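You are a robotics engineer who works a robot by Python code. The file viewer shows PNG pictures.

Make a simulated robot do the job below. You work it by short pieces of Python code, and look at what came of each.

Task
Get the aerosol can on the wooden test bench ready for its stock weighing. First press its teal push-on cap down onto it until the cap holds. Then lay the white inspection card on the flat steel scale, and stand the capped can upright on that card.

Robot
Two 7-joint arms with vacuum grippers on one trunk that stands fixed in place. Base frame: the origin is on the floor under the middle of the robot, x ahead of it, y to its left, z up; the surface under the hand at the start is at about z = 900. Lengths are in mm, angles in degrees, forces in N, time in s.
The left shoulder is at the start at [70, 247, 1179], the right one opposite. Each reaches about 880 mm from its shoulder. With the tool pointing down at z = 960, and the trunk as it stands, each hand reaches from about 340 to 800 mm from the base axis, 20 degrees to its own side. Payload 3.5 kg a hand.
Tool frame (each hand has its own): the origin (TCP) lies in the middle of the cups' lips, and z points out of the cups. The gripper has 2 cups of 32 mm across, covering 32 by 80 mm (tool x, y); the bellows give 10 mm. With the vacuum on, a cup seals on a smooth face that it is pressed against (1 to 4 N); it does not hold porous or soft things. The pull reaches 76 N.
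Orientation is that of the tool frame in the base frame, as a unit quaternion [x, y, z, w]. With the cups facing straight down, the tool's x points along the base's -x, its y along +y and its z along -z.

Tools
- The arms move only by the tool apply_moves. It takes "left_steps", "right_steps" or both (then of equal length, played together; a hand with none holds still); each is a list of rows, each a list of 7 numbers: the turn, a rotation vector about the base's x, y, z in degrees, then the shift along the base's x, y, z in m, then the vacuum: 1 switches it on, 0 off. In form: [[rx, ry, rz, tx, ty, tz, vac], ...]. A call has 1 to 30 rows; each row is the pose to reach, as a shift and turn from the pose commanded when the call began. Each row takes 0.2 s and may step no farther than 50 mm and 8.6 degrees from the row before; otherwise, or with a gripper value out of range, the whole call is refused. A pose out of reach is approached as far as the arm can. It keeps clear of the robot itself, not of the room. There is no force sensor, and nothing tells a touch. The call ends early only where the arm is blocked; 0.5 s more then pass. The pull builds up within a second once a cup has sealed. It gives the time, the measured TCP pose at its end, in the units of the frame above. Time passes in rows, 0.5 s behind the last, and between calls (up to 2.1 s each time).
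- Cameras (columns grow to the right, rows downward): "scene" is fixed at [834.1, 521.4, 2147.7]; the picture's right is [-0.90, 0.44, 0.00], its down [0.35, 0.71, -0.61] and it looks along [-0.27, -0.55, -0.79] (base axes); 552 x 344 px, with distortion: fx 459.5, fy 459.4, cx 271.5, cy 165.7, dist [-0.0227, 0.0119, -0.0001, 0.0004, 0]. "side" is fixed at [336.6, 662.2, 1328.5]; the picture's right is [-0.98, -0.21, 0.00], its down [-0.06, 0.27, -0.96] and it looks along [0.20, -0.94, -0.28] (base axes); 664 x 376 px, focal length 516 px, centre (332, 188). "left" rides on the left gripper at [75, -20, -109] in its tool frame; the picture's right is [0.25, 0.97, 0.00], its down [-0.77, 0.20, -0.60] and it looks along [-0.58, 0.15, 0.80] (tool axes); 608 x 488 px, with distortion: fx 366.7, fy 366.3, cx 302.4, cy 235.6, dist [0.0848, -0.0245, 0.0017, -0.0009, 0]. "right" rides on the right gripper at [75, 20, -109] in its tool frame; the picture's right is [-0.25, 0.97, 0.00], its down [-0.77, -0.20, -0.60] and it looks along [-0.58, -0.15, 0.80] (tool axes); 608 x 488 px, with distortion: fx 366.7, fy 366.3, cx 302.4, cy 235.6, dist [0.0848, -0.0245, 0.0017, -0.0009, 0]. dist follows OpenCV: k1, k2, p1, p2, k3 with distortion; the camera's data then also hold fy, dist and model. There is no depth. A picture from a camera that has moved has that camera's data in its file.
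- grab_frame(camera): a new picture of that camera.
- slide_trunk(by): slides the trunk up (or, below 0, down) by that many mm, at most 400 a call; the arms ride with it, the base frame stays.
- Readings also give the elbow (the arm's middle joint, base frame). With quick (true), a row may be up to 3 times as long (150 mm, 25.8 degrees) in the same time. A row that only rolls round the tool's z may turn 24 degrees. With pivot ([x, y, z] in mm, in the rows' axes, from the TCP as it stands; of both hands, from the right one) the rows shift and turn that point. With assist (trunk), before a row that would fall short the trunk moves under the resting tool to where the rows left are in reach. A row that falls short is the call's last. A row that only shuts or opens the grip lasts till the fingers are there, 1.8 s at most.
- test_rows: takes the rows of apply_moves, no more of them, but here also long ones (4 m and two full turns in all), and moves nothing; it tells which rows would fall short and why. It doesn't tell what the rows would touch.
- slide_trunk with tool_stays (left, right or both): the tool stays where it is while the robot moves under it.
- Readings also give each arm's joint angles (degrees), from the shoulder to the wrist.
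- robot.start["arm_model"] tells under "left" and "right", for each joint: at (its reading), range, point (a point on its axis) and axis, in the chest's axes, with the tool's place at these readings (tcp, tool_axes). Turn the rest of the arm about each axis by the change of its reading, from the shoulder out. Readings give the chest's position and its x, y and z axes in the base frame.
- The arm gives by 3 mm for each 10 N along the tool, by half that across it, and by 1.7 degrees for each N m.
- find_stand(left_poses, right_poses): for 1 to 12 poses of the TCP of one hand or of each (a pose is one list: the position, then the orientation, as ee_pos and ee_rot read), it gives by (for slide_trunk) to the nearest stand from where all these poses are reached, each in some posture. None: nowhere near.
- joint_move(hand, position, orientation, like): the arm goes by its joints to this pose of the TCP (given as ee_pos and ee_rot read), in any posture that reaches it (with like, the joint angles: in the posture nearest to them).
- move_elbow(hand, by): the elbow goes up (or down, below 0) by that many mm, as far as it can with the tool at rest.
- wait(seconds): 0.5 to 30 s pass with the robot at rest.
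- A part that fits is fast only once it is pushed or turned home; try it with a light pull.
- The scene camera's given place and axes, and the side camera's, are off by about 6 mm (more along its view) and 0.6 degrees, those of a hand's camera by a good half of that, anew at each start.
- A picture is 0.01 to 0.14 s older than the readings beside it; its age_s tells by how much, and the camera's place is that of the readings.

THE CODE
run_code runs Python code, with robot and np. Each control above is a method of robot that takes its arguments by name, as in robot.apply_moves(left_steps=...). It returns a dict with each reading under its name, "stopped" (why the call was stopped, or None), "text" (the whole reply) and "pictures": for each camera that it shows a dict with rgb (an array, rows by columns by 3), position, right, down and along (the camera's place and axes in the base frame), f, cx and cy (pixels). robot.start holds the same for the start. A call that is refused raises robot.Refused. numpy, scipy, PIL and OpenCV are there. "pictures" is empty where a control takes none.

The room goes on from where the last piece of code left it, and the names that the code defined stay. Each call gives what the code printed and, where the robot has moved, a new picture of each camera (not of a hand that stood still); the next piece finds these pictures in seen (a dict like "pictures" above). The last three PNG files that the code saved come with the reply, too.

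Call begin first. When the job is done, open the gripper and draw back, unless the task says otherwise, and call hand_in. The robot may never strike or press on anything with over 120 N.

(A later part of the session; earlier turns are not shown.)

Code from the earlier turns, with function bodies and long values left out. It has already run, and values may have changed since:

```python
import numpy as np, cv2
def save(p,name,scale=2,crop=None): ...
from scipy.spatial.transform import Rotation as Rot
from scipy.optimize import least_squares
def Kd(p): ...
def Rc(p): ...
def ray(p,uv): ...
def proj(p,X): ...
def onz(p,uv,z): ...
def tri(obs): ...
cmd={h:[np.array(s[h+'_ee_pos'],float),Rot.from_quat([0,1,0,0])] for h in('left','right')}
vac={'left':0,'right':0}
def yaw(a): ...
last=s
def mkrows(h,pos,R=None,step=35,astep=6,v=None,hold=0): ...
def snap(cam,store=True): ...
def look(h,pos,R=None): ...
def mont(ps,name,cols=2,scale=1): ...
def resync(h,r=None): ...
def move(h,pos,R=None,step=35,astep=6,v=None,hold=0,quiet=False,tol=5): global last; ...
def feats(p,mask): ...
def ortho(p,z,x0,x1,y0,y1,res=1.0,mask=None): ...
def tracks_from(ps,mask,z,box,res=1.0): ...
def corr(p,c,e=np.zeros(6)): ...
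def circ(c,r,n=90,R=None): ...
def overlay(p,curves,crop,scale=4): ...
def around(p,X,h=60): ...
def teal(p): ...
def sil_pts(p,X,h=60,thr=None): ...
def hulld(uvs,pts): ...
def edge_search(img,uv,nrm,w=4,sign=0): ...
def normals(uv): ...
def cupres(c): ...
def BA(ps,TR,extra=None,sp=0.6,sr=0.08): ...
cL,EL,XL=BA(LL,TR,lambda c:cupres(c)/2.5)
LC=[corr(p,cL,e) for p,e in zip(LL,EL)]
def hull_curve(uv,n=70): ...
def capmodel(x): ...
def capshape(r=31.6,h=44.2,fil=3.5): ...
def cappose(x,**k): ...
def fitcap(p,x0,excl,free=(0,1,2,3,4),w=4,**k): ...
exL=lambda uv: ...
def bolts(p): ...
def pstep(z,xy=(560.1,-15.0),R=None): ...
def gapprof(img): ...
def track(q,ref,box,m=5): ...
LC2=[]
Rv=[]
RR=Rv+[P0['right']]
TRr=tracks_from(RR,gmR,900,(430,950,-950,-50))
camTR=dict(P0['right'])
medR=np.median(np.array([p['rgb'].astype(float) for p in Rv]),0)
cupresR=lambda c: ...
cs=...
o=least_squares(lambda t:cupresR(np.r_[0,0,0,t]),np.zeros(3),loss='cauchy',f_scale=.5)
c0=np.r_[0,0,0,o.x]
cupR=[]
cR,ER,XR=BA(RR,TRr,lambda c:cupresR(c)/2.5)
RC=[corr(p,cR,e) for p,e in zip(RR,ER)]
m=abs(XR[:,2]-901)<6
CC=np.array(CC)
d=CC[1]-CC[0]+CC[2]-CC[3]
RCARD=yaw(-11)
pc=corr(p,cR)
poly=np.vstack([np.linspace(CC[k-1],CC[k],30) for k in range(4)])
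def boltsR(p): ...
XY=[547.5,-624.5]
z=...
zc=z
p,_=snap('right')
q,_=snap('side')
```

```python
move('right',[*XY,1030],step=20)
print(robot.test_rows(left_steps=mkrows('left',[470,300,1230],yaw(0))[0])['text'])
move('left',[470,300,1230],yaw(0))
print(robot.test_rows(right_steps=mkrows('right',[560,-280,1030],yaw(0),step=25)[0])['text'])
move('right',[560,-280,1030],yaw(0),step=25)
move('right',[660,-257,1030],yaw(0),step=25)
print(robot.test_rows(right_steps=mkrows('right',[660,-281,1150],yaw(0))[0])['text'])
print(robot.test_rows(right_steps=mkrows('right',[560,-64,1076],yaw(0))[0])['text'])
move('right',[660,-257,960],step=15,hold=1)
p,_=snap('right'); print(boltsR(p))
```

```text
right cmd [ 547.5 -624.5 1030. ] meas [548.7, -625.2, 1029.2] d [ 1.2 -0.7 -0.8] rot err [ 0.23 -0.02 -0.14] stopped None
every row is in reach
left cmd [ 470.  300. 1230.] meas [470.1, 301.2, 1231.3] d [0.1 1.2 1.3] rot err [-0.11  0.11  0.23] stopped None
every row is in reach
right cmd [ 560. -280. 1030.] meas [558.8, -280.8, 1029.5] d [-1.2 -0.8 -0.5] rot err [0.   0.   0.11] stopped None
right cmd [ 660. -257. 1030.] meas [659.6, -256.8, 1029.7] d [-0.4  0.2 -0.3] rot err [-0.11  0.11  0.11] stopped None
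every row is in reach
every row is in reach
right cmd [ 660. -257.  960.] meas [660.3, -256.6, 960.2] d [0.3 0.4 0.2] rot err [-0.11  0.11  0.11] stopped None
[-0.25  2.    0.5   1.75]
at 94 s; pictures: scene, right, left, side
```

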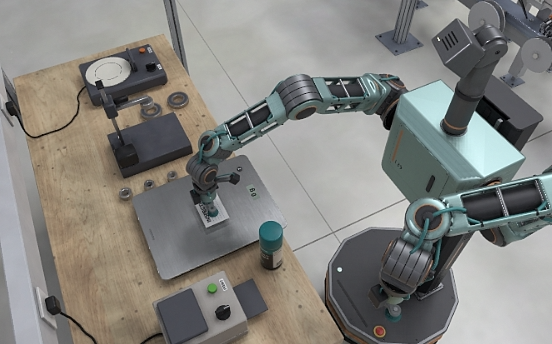

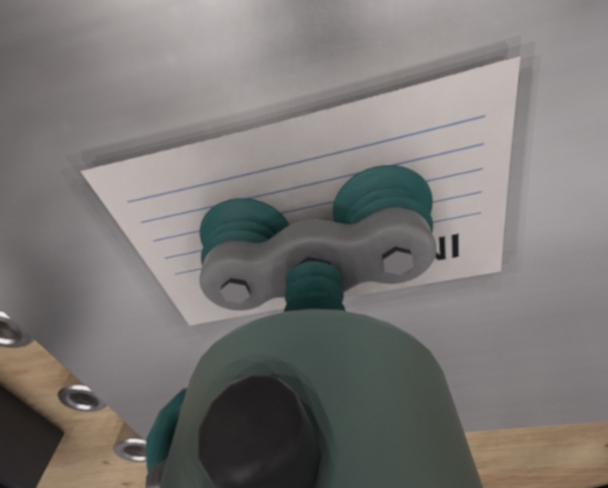

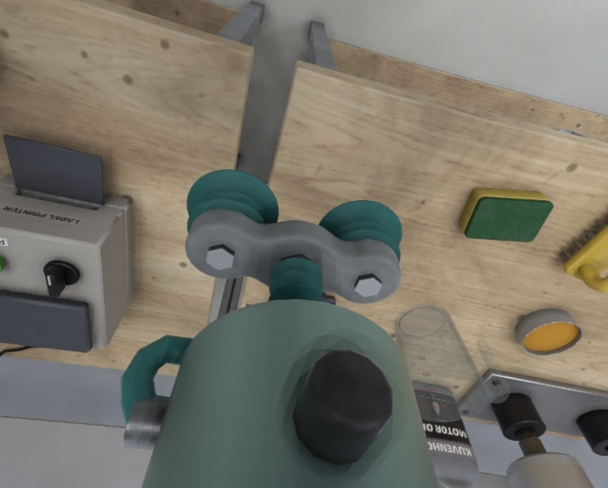

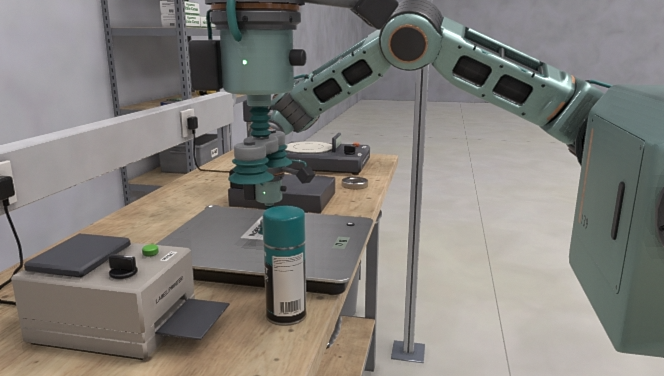

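```python
t=robot.test_rows(left_steps=mkrows('left',[520,280,1380],yaw(0))[0])['text'];print(t)
if 'every row' in t: move('left',[520,280,1380],yaw(0))
move('right',[660,-257,948],step=4,hold=1)
D=[];PP=[]
for z in np.arange(946,937,-1.5):
    r=move('right',[660,-257,z],hold=1,quiet=True); p,_=snap('right'); q,_=snap('side',False); b=boltsR(p)
    D.append(q['rgb'][228:256,322:360]); PP.append(p)
    print(z,r['right_ee_pos'],b,np.abs(D[-1].astype(float)-D[0]).max())
    if r['right_ee_pos'][2]-z>1.6 or np.abs(D[-1].astype(float)-D[0]).max()>45: break
mont(D,'a.png',3,10); mont([PP[0],PP[-1]],'b.png',2)
```

```text
every row is in reach
left cmd [ 520.  280. 1380.] meas [519.9, 282.0, 1382.0] d [-0.1  2.   2. ] rot err [-0.11  0.11  0.23] stopped None
right cmd [ 660. -257.  948.] meas [662.0, -257.2, 947.8] d [ 2.  -0.2 -0.2] rot err [0.   0.   0.11] stopped None
946.0 [660.6, -256.4, 945.3] [-0.25  1.75  0.5   1.5 ] 0.0
944.5 [659.8, -258.1, 945.1] [-0.25  1.5   0.5   1.5 ] 11.0
943.0 [660.9, -257.9, 942.4] [0.   1.75 0.5  1.5 ] 4.0
941.5 [660.8, -256.5, 942.4] [-0.25  1.5   0.5   1.5 ] 87.0
at 99 s; pictures: scene, right, left, side, a.png, b.png
```

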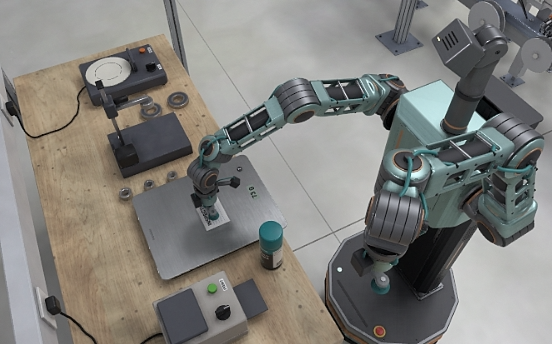

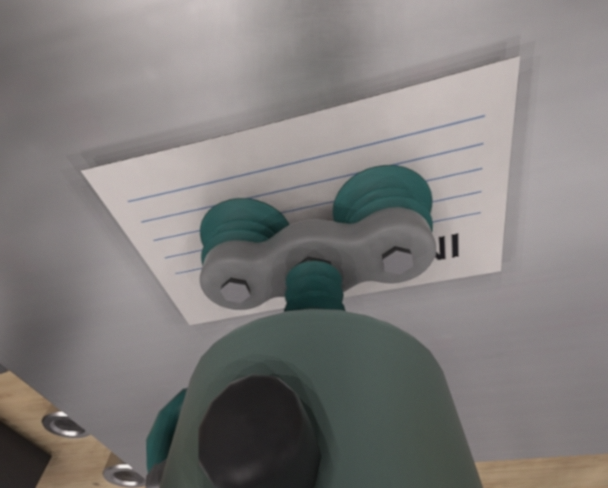

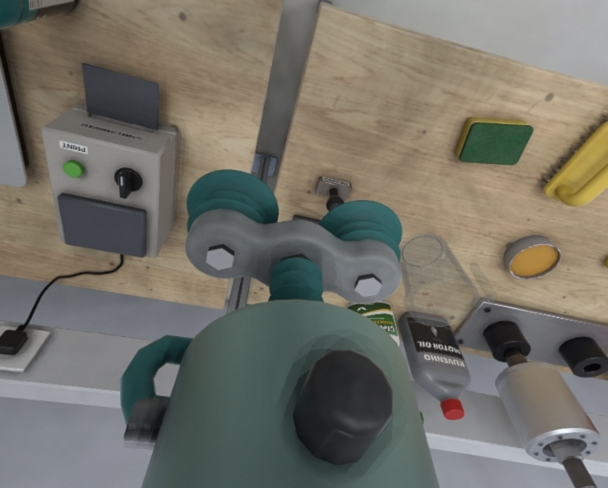

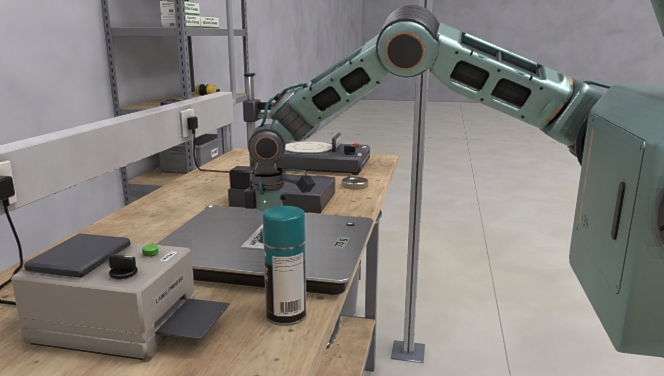

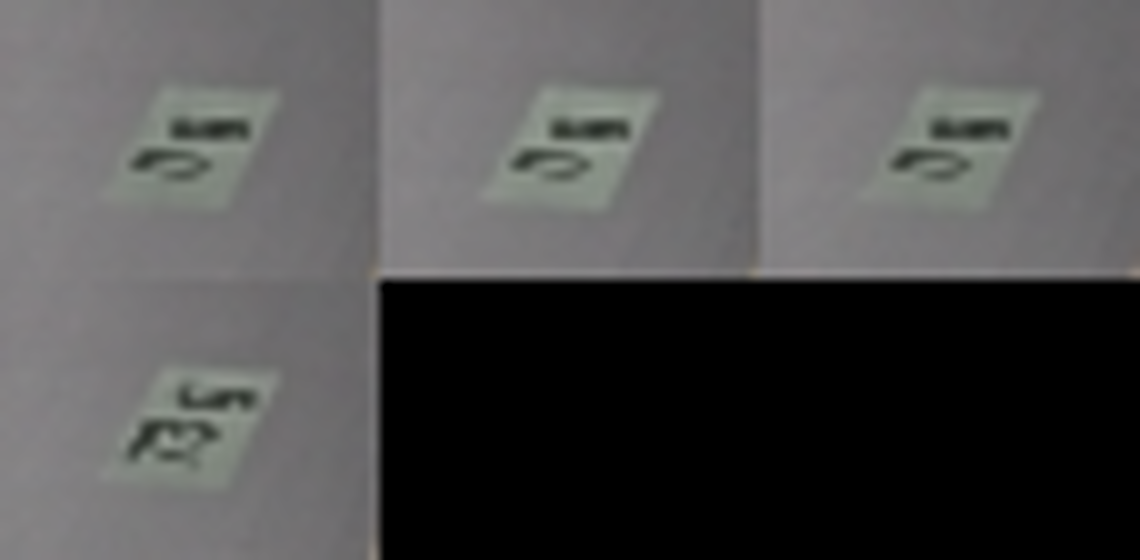

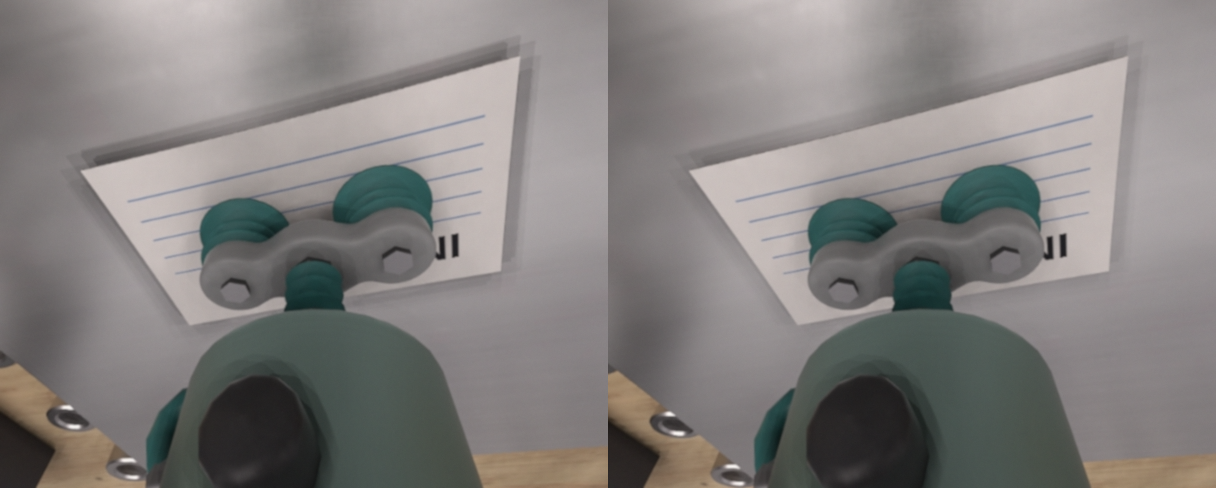

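```python
move('right',[660,-257,941.2],v=0,hold=7)
move('right',[660,-257,960],step=3,hold=1)
move('right',[660,-257,1040],step=20)
V=[look('right',[600,-257,1080],yaw(0)),look('right',[560,-200,1160],yaw(0)),look('right',[520,-110,1190],yaw(0)),look('right',[540,-40,1200],yaw(0))]
mont(V,'a.png',2)
```

```text
right cmd [ 660.  -257.   941.2] meas [660.9, -256.5, 942.4] d [0.9 0.5 1.2] rot err [0.   0.   0.11] stopped None
right cmd [ 660. -257.  960.] meas [659.5, -256.7, 960.3] d [-0.5  0.3  0.3] rot err [0.   0.   0.11] stopped None
right cmd [ 660. -257. 1040.] meas [659.7, -256.5, 1039.7] d [-0.3  0.5 -0.3] rot err [0.   0.   0.11] stopped None
right cmd [ 600. -257. 1080.] meas [600.7, -258.2, 1079.6] d [ 0.7 -1.2 -0.4] rot err [0.   0.   0.23] stopped None
right cmd [ 560. -200. 1160.] meas [559.6, -199.7, 1158.7] d [-0.4  0.3 -1.3] rot err [0.   0.   0.11] stopped None
right cmd [ 520. -110. 1190.] meas [520.1, -109.9, 1189.5] d [ 0.1  0.1 -0.5] rot err [0.   0.   0.11] stopped None
right cmd [ 540.  -40. 1200.] meas [539.2, -39.2, 1198.6] d [-0.8  0.8 -1.4] rot err [0.   0.   0.11] stopped None
at 109 s; pictures: scene, right, side, a.png
```

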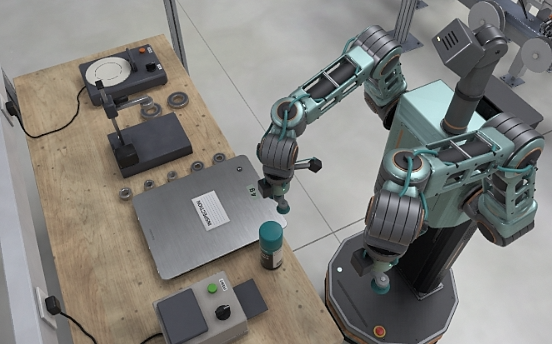

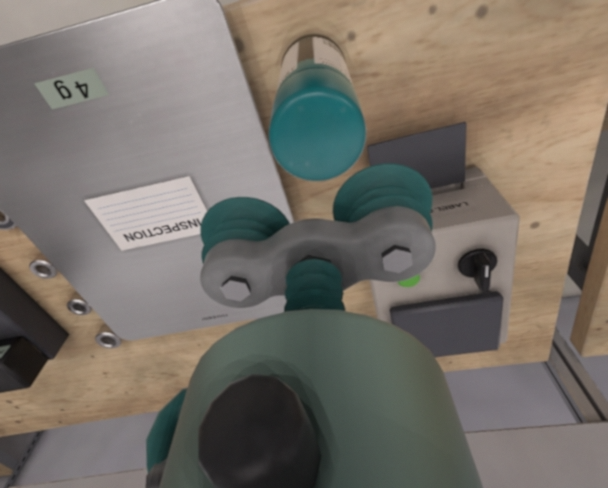

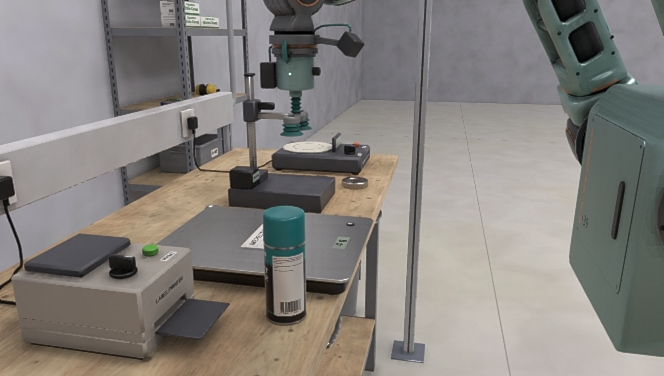

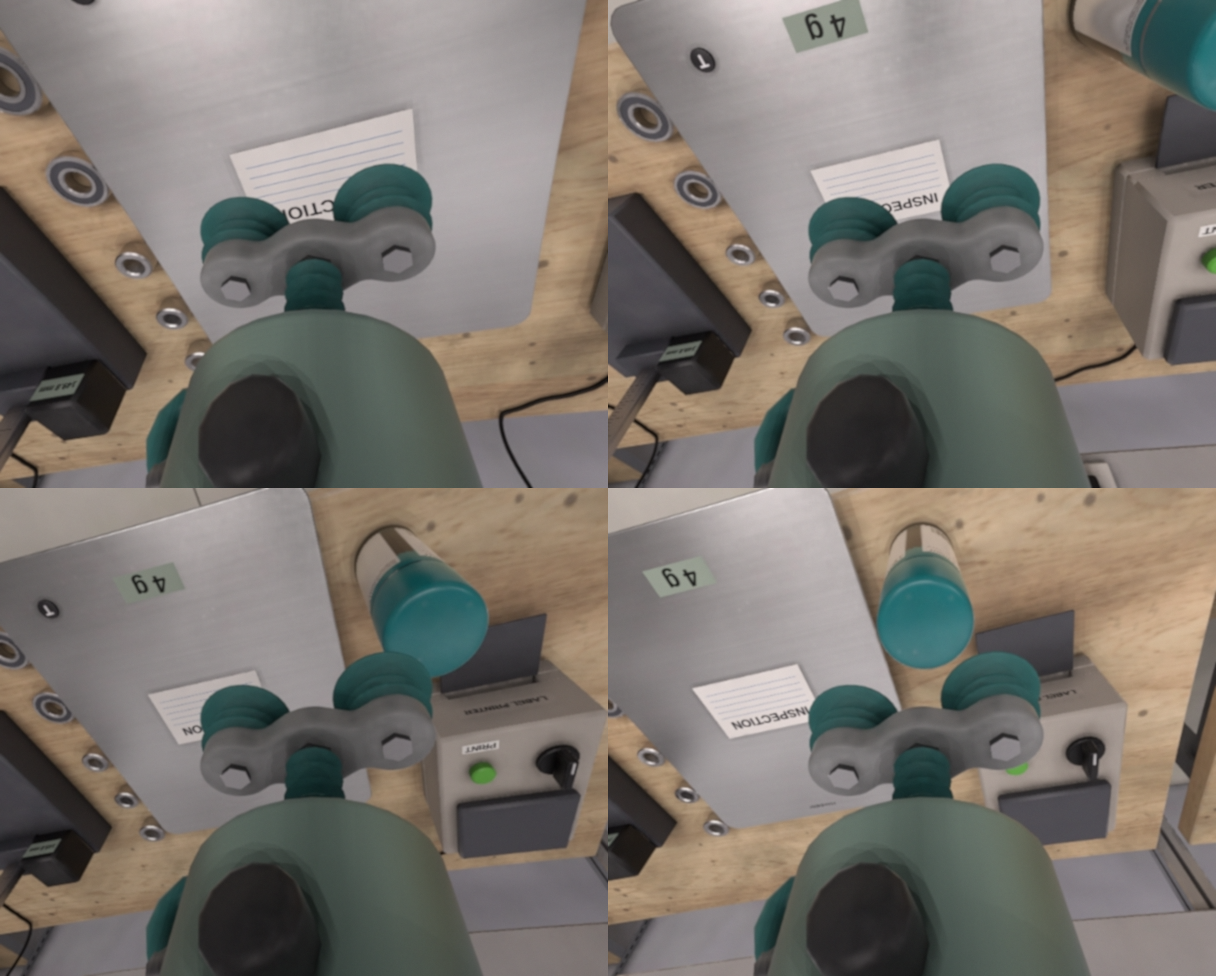

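```python
VC=[corr(v,cR) for v in V]
for i,pts in {0:[(230,154),(412,109)],1:[(202,170),(331,140)],2:[(148,205),(257,183)],3:[(84,200),(190,176),(121,251)]}.items():
    print(i,[onz(VC[i],uv,943.5)[:2] for uv in pts])
def canmodel(x): return np.vstack([capshape(fil=4)+x[:3],circ([x[0],x[1],x[2]-174],31.8,120)])
def fitcan(ps,x,exs):
    x=np.array(x,float)
    for it in range(3):
        E=[]
        for p,ex in zip(ps,exs):
            uv=hull_curve(proj(p,canmodel(x)),120); n=normals(uv); ok=~ex(uv)&(uv[:,0]>6)&(uv[:,1]>6)
            e,stg=edge_search(p['rgb'].astype(float),uv[ok],n[ok],5 if it==0 else 2.5); E.append(e[stg>0])
        o=least_squares(lambda y:np.concatenate([hulld(proj(p,canmodel(y)),e) for p,e in zip(ps,E)]),x,loss='soft_l1',f_scale=.4); x=o.x
    return x,np.std(o.fun)
xr,sd=fitcan([VC[2],VC[3]],[562,-39,1076],[lambda uv:(uv[:,1]>150)&(uv[:,0]<445),lambda uv:uv[:,1]<0]); print('right',xr,sd)
xl,sd=fitcan([corr(p,cL) for p in LC2],[562,-39,1076],[lambda uv:(uv[:,1]>160)&(uv[:,0]>175),lambda uv:uv[:,1]<0]); print('left',xl,sd)
mont([overlay(p,[canmodel(xr)],around(p,[562,-39,1020],100),3) for p in VC[2:]],'a.png')
```

```text
0 [array([ 623.54, -320.22]), array([ 623.34, -193.48])]
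1 [array([ 622.  , -319.86]), array([ 622.48, -192.89])]
2 [array([ 622.16, -319.65]), array([ 624.76, -192.4 ])]
3 [array([ 623.79, -320.34]), array([ 623.55, -192.15]), array([ 701.28, -321.23])]
right [ 562.36  -38.12 1075.78] 0.8589414689530673
left [ 565.76  -40.49 1069.96] 1.0852005514786214
at 109 s; pictures: a.png
```

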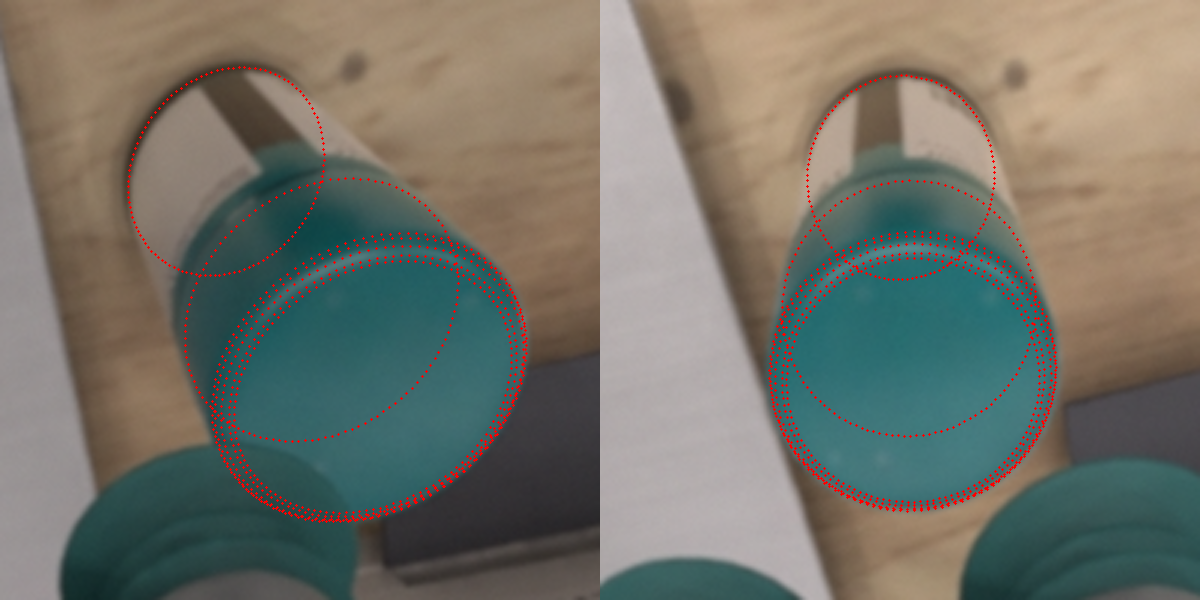

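```python
RR_=Rot.from_rotvec([-2.5,0,0],degrees=True)*yaw(0)
XY=[562.2,-62.4]
print(robot.test_rows(right_steps=mkrows('right',[*XY,1070],RR_)[0])['text'])
move('right',[*XY,1130],RR_,step=25)
move('right',[*XY,1084],RR_,step=10,hold=1)
q0,_=snap('side',False); p0,_=snap('right')
for z in np.arange(1081,1070,-1.):
    r=move('right',[*XY,z],hold=1,quiet=True); p,_=snap('right'); b=boltsR(p); print(z,r['right_ee_pos'],b)
    if b[3]>5.5: break
zc=z
q,_=snap('side',False); print('can shift',track(q,q0,(268,245,309,285)))
save(p,'a.png',3,(200,0,520,320)); save(q,'b.png',5,(230,150,340,335))
```

```text
every row is in reach
right cmd [ 562.2  -62.4 1130. ] meas [560.6, -62.9, 1129.4] d [-1.6 -0.5 -0.6] rot err [-0.02 -0.22  0.23] stopped None
right cmd [ 562.2  -62.4 1084. ] meas [563.0, -63.0, 1083.8] d [ 0.8 -0.6 -0.2] rot err [-0.02 -0.22  0.23] stopped None
1081.0 [562.2, -63.6, 1079.9] [0.25 0.   0.   0.  ]
1080.0 [562.1, -63.5, 1079.8] [0.25 0.   0.   0.  ]
1079.0 [563.1, -63.3, 1078.5] [0. 0. 0. 0.]
1078.0 [562.2, -62.3, 1077.0] [0. 0. 0. 0.]
1077.0 [561.2, -61.9, 1077.6] [-0.25 -1.25 -0.5   1.5 ]
1076.0 [562.4, -61.9, 1074.6] [-0.75 -1.25 -0.5   3.5 ]
1075.0 [562.4, -61.8, 1074.6] [-0.75 -1.5  -0.75  3.75]
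1074.0 [562.9, -62.8, 1074.2] [-1.   0.5  0.   6. ]
can shift [0. 0.]
at 117 s; pictures: scene, right, side, a.png, b.png
```

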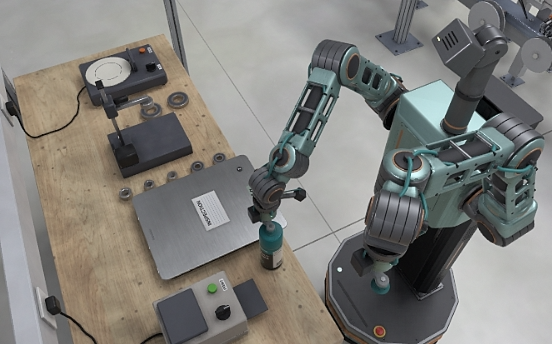

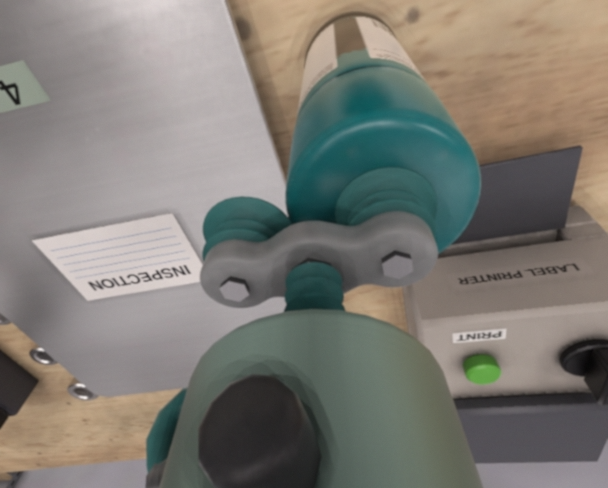

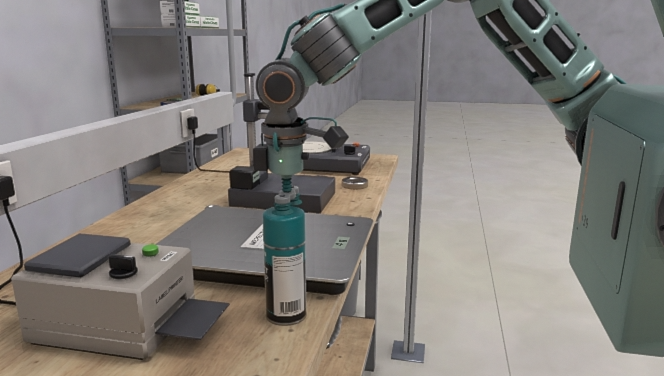

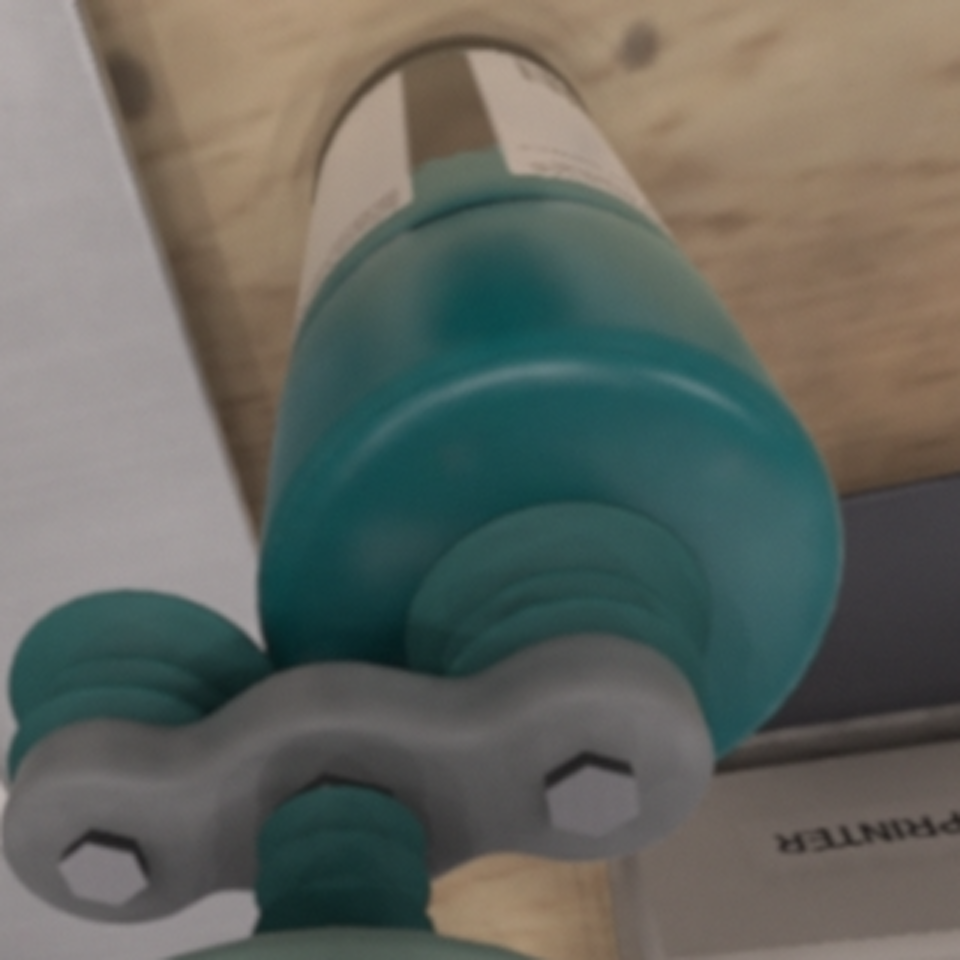

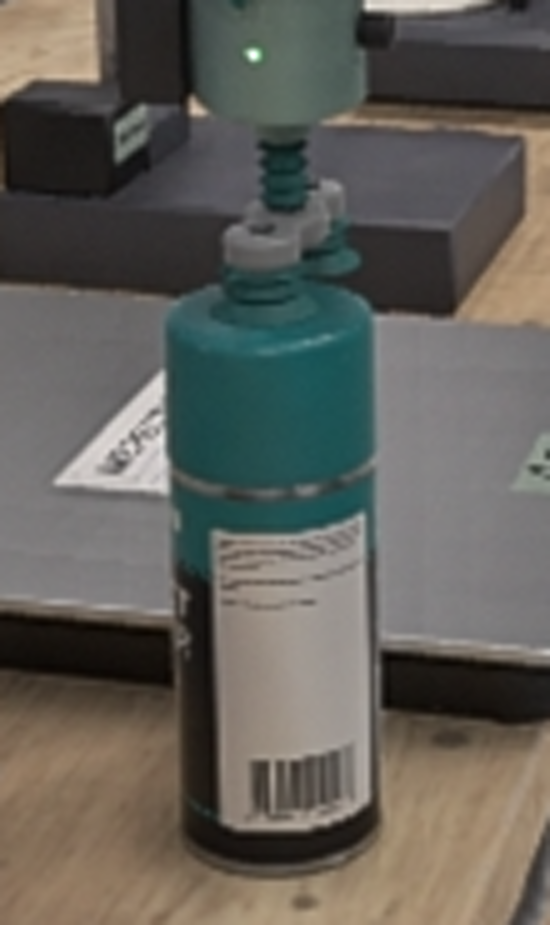

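```python
move('right',[*XY,zc],v=1,hold=7); p,_=snap('right'); q,_=snap('side',False); print(boltsR(p),track(q,q0,(268,245,309,285)))
move('right',[*XY,zc+10],step=2,hold=2); p,_=snap('right'); q,_=snap('side',False); print(boltsR(p),track(q,q0,(268,245,309,285),12),track(q,q0,(272,292,305,318),12))
save(q,'b.png',5,(230,150,340,335))
```

```text
right cmd [ 562.2  -62.4 1074. ] meas [561.7, -62.5, 1073.7] d [-0.5 -0.1 -0.3] rot err [ 0.78 -0.34  0.24] stopped None
[-1.5   1.75  0.25  7.  ] [0. 0.]
right cmd [ 562.2  -62.4 1084. ] meas [563.6, -61.9, 1083.0] d [ 1.4  0.5 -1. ] rot err [0.21 0.12 0.23] stopped None
[-1.   0.5  0.   5.5] [ 0.5 -6. ] [ 0.88 -5.62]
at 121 s; pictures: scene, right, side, b.png
```

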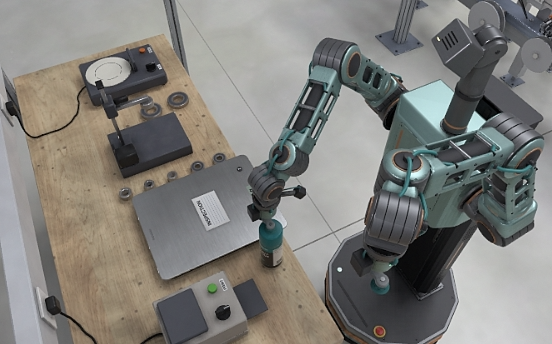

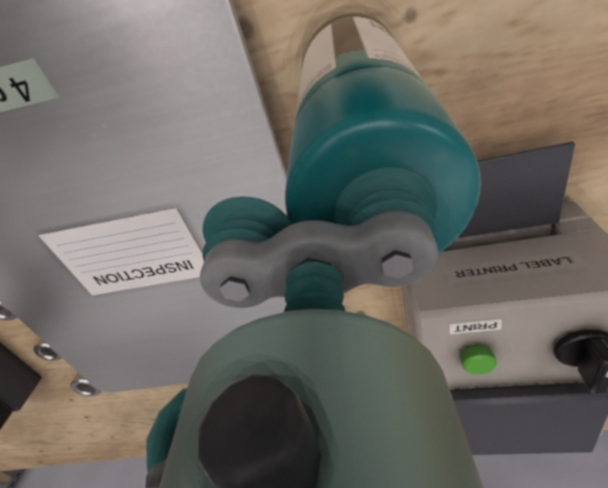

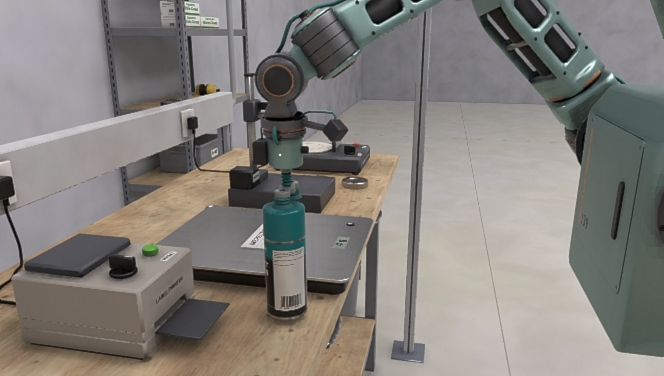

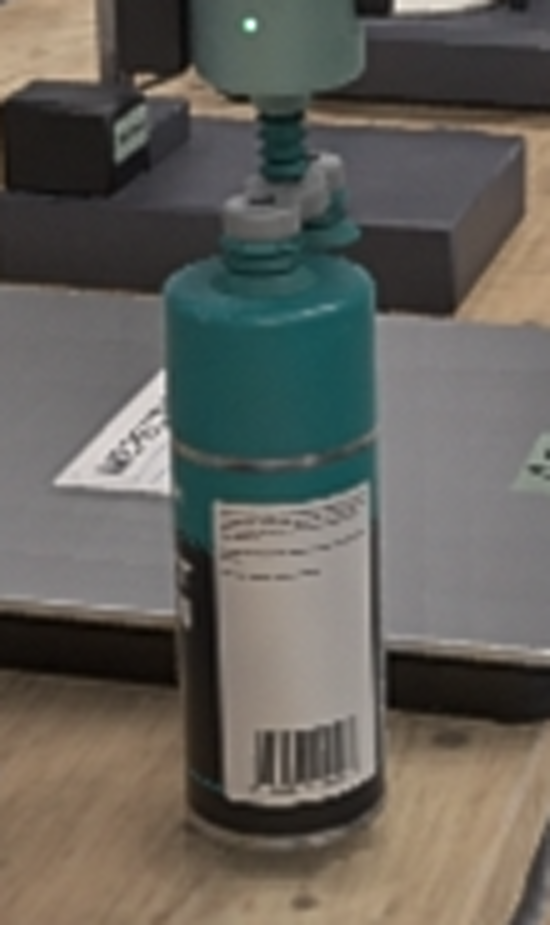

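```python
def smove(h,pos,n):
    global last
    p0,R0=cmd[h]; d=np.array(pos,float)-p0
    rows=[[0,0,0,*map(float,d*(0.5-0.5*np.cos(np.pi*i/n))/1000),vac[h]] for i in range(1,n+1)]
    t=robot.test_rows(**{h+'_steps':rows})['text']; assert 'every row' in t,t
    r=robot.apply_moves(**{h+'_steps':rows}); last=r; cmd[h]=[np.array(pos,float),R0]
    print(r[h+'_ee_pos'],r['stopped'],(Rot.from_quat(r[h+'_ee_rot'])*R0.inv()).as_rotvec(degrees=True))
    assert not r['stopped'] and np.linalg.norm(np.array(r[h+'_ee_pos'])-pos)<5
smove('right',[*XY,1150],10)
smove('right',[661,-280.5,1150],22)
smove('right',[661,-280.5,1126],7)
p,_=snap('right'); q,_=snap('side',False); sc,_=snap('scene',False); print(boltsR(p))
pc=corr(p,cR)
def canpose(x): return Rot.from_rotvec([x[3],x[4],0],degrees=True).apply(canmodel(np.zeros(3)))+x[:3]
def fitcan5(p,x,ex):
    x=np.array(x,float)
    for it in range(3):
        uv=hull_curve(proj(p,canpose(x)),160); n=normals(uv); ok=~ex(uv)&(uv[:,0]>6)&(uv[:,1]>6)
        e,stg=edge_search(p['rgb'].astype(float),uv[ok],n[ok],6 if it==0 else 2.5); e=e[stg>0]
        o=least_squares(lambda y:hulld(proj(p,canpose(y)),e),x,loss='soft_l1',f_scale=.4); x=o.x
    return x,np.std(o.fun),x[:3]+Rot.from_rotvec([x[3],x[4],0],degrees=True).apply([0,0,-174])
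exR=lambda uv:(uv[:,1]>195)&(uv[:,0]<380)|(uv[:,1]>238)
x,sd,bot=fitcan5(pc,[661,-256.3,1127,0,0],exR); print(x,sd,bot)
card=np.array([[623,-320,943],[623,-192.7,943],[699,-192.7,943],[699,-320,943]]); poly=np.vstack([np.linspace(card[k-1],card[k],30) for k in range(4)])
save(overlay(pc,[canpose(x),poly],np.array([200,0,520,300]),4),'a.png',1); save(q,'b.png',6,(210,130,340,280)); save(sc,'c.png',6,(160,150,270,250))
```

```text
[561.9, -63.6, 1148.8] None [0.21 0.12 0.23]
[661.7, -280.7, 1149.9] None [0.21 0.12 0.23]
[661.8, -280.3, 1124.3] None [0.21 0.12 0.23]
[ 0.   -4.5  -1.5   0.25]
[ 658.66 -257.62 1127.22   -0.52    0.  ] 0.8325365617781422 [ 658.65 -259.2   953.23]
at 130 s; pictures: scene, right, side, a.png, b.png, c.png
```

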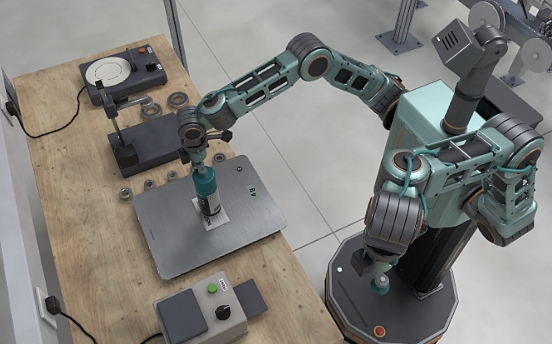

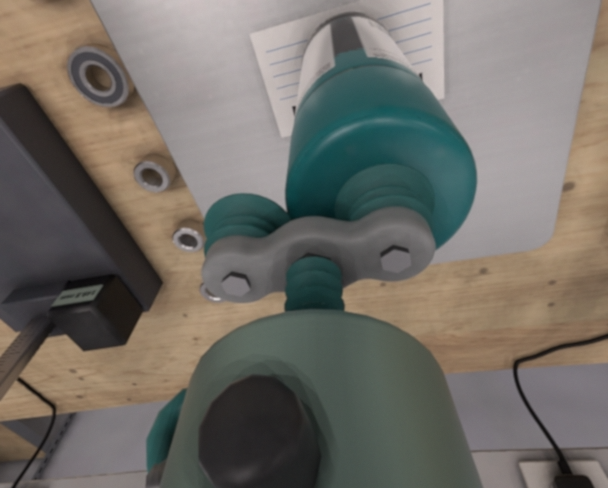

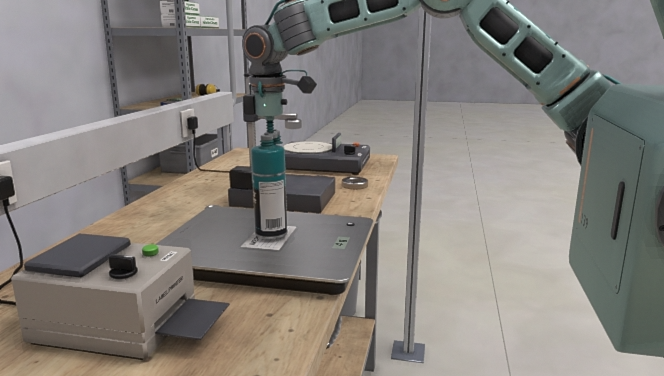

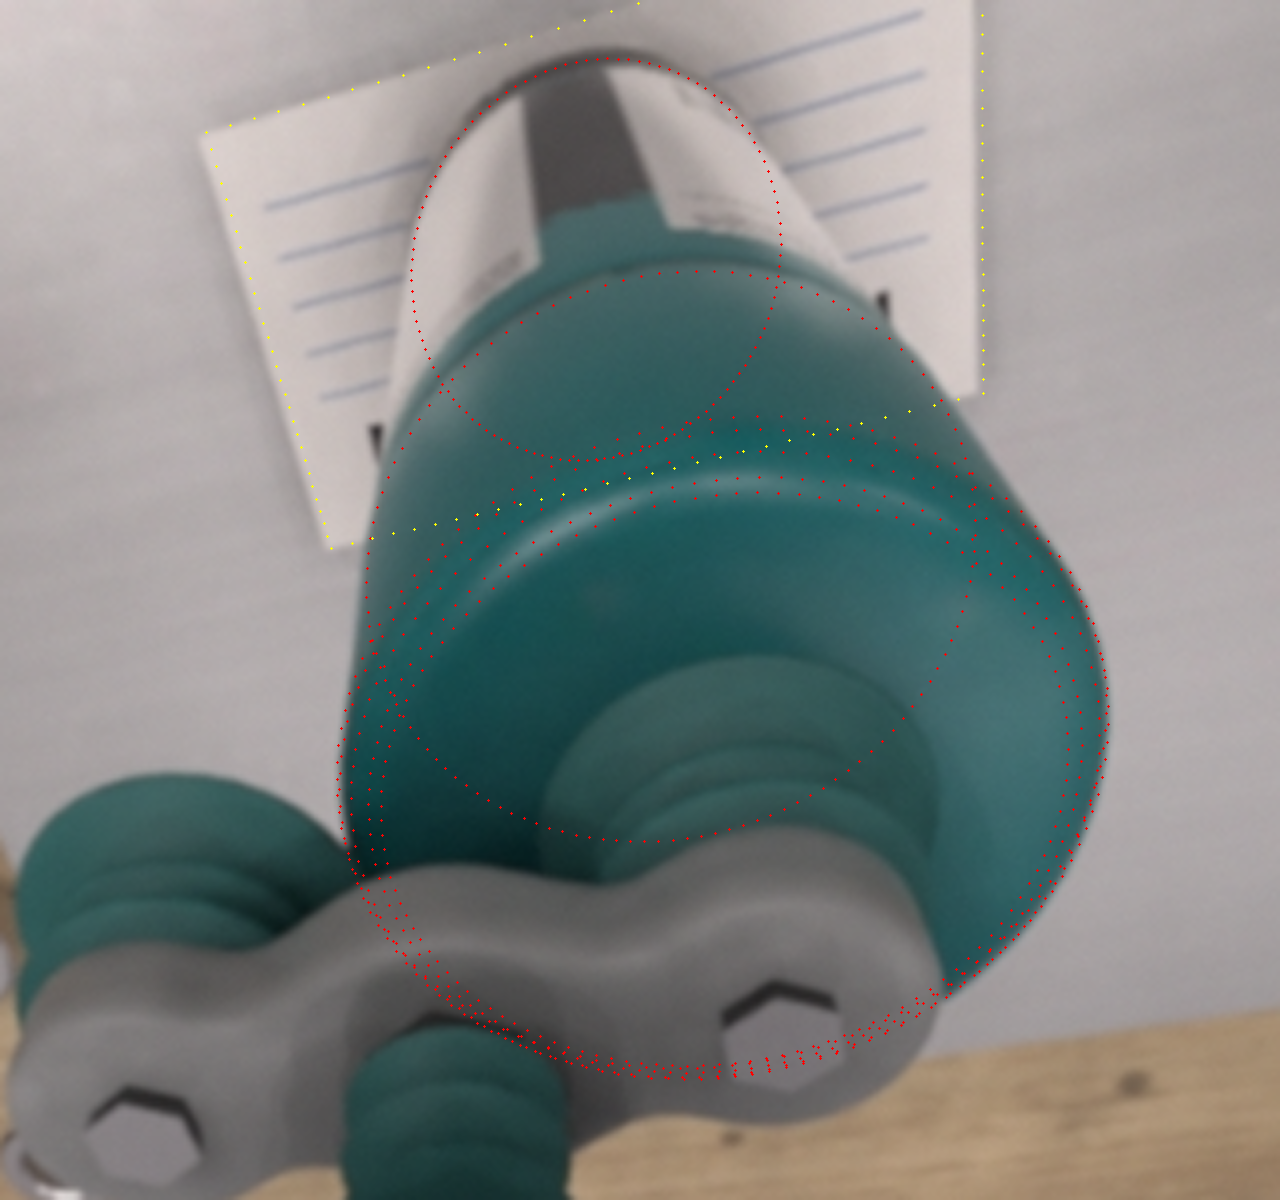

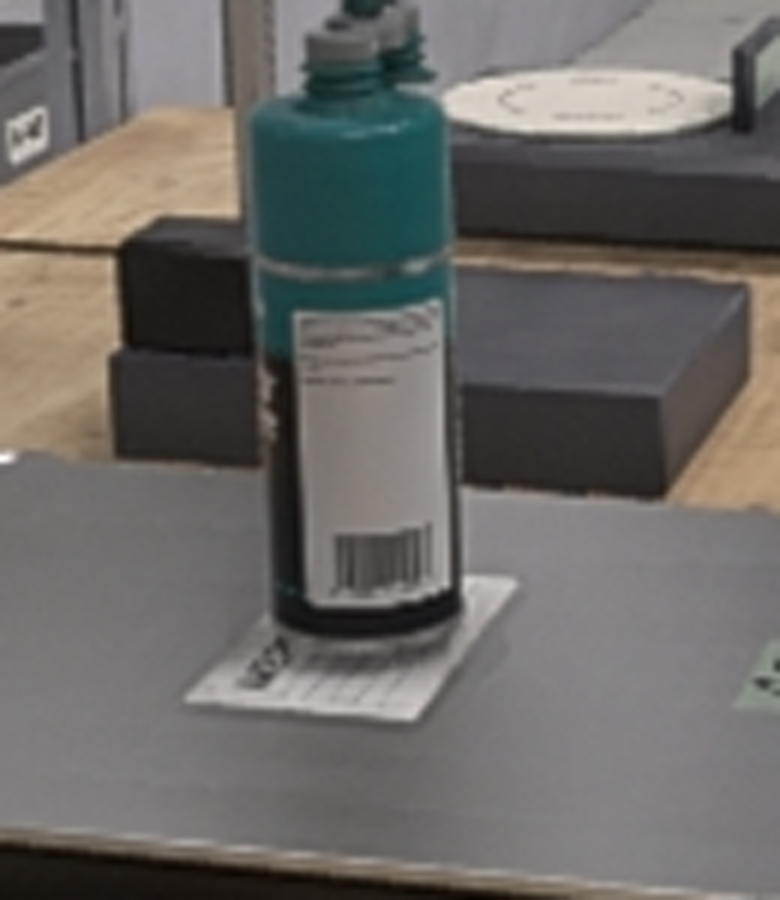

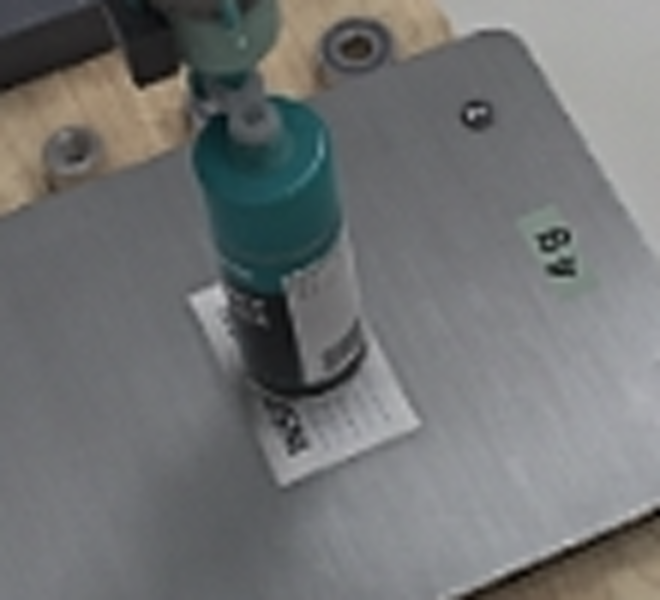

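```python
XY2=[663.6,-278.2]
move('right',[*XY2,1122],step=1.5,hold=1)
q,_=snap('side',False); D=[q['rgb'][228:256,322:360]]; Dsc=[]; n=0
for z in np.arange(1120.5,1110,-1.):
    r=move('right',[*XY2,z],hold=1,quiet=True); q,_=snap('side',False); sc,_=snap('scene',False)
    D.append(q['rgb'][228:256,322:360]); Dsc.append(np.rot90(sc['rgb'][178:206,238:266],1)); dd=np.abs(D[-1].astype(float)-D[0]).max()
    print(z,r['right_ee_pos'],dd)
    if dd>45: n+=1
    if n>=2: break
zp=z
p,_=snap('right'); pc=corr(p,cR); x,sd,bot=fitcan5(pc,[661,-256.3,zp+1,0,0],exR); print(x,sd,bot,boltsR(p))
mont(Dsc[-3:],'a.png',3,12); save(q,'b.png',6,(210,130,360,280))
```

```text
right cmd [ 663.6 -278.2 1122. ] meas [664.4, -279.4, 1121.2] d [ 0.8 -1.2 -0.8] rot err [0.21 0.12 0.23] stopped None
1120.5 [663.1, -277.1, 1121.0] 13.0
1119.5 [664.0, -278.1, 1117.7] 86.0
1118.5 [664.0, -278.2, 1117.7] 108.0
[ 660.91 -255.33 1121.96   -0.36   -0.25] 0.812406731162196 [ 661.67 -256.42  947.96] [ 0.   -4.25 -1.5   0.25]
at 134 s; pictures: scene, right, side, a.png, b.png
```

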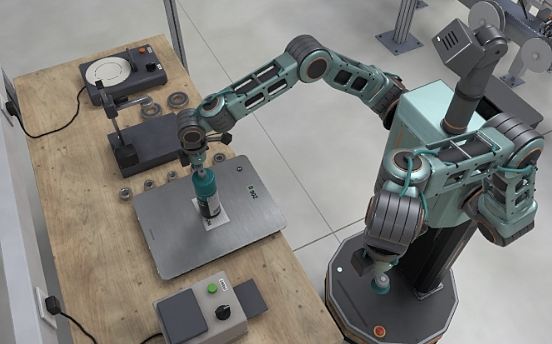

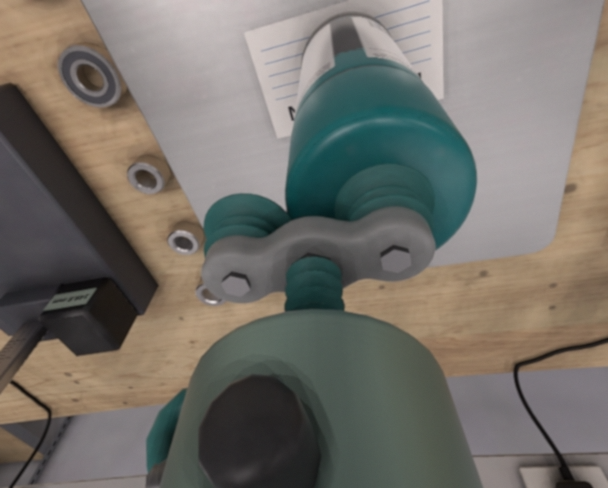

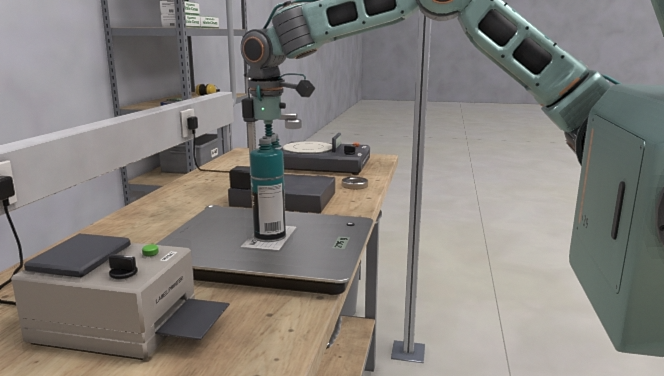

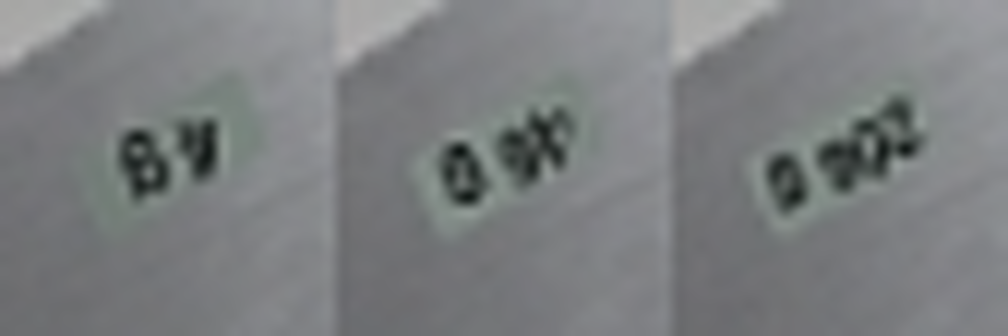

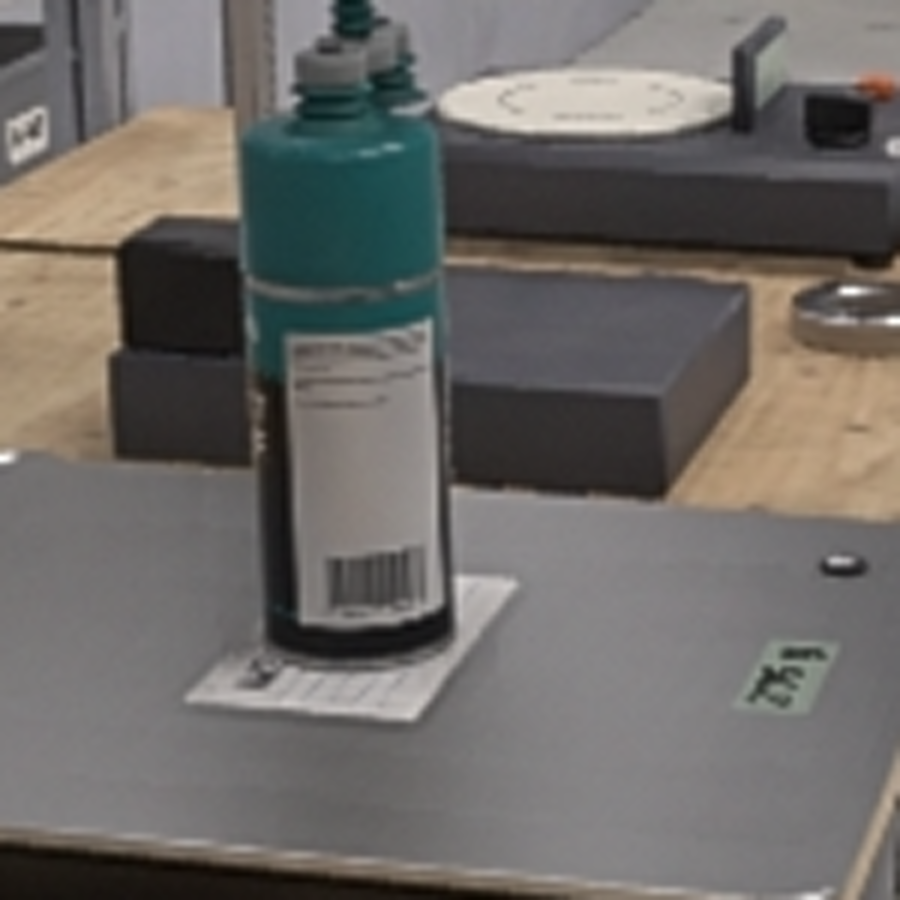

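```python
move('right',[*XY2,zp-.6],hold=1)
move('right',[*XY2,zp-.6],v=0,hold=7)
move('right',[*XY2,1135],step=2.5,hold=1)
move('right',[*XY2,1220],step=20)
W=[look('right',[560,-257,1240],yaw(0)),look('right',[540,-370,1240],yaw(0))]
WC=[corr(w,cR) for w in W]
mont(W,'a.png',2,1.5)
q,_=snap('side',False); save(q,'b.png',6,(210,130,360,280))
```

```text
right cmd [ 663.6 -278.2 1117.9] meas [664.0, -278.2, 1117.6] d [ 0.4  0.  -0.3] rot err [0.21 0.23 0.22] stopped None
right cmd [ 663.6 -278.2 1117.9] meas [663.1, -278.9, 1117.1] d [-0.5 -0.7 -0.8] rot err [0.21 0.23 0.22] stopped None
right cmd [ 663.6 -278.2 1135. ] meas [663.2, -278.0, 1135.7] d [-0.4  0.2  0.7] rot err [0.21 0.23 0.22] stopped None
right cmd [ 663.6 -278.2 1220. ] meas [664.5, -277.7, 1220.3] d [0.9 0.5 0.3] rot err [0.21 0.23 0.22] stopped None
right cmd [ 560. -257. 1240.] meas [559.6, -257.3, 1239.7] d [-0.4 -0.3 -0.3] rot err [ 0.   -0.23  0.11] stopped None
right cmd [ 540. -370. 1240.] meas [540.8, -368.6, 1240.4] d [0.8 1.4 0.4] rot err [ 0.   -0.23  0.11] stopped None
at 143 s; pictures: scene, right, side, a.png, b.png
```

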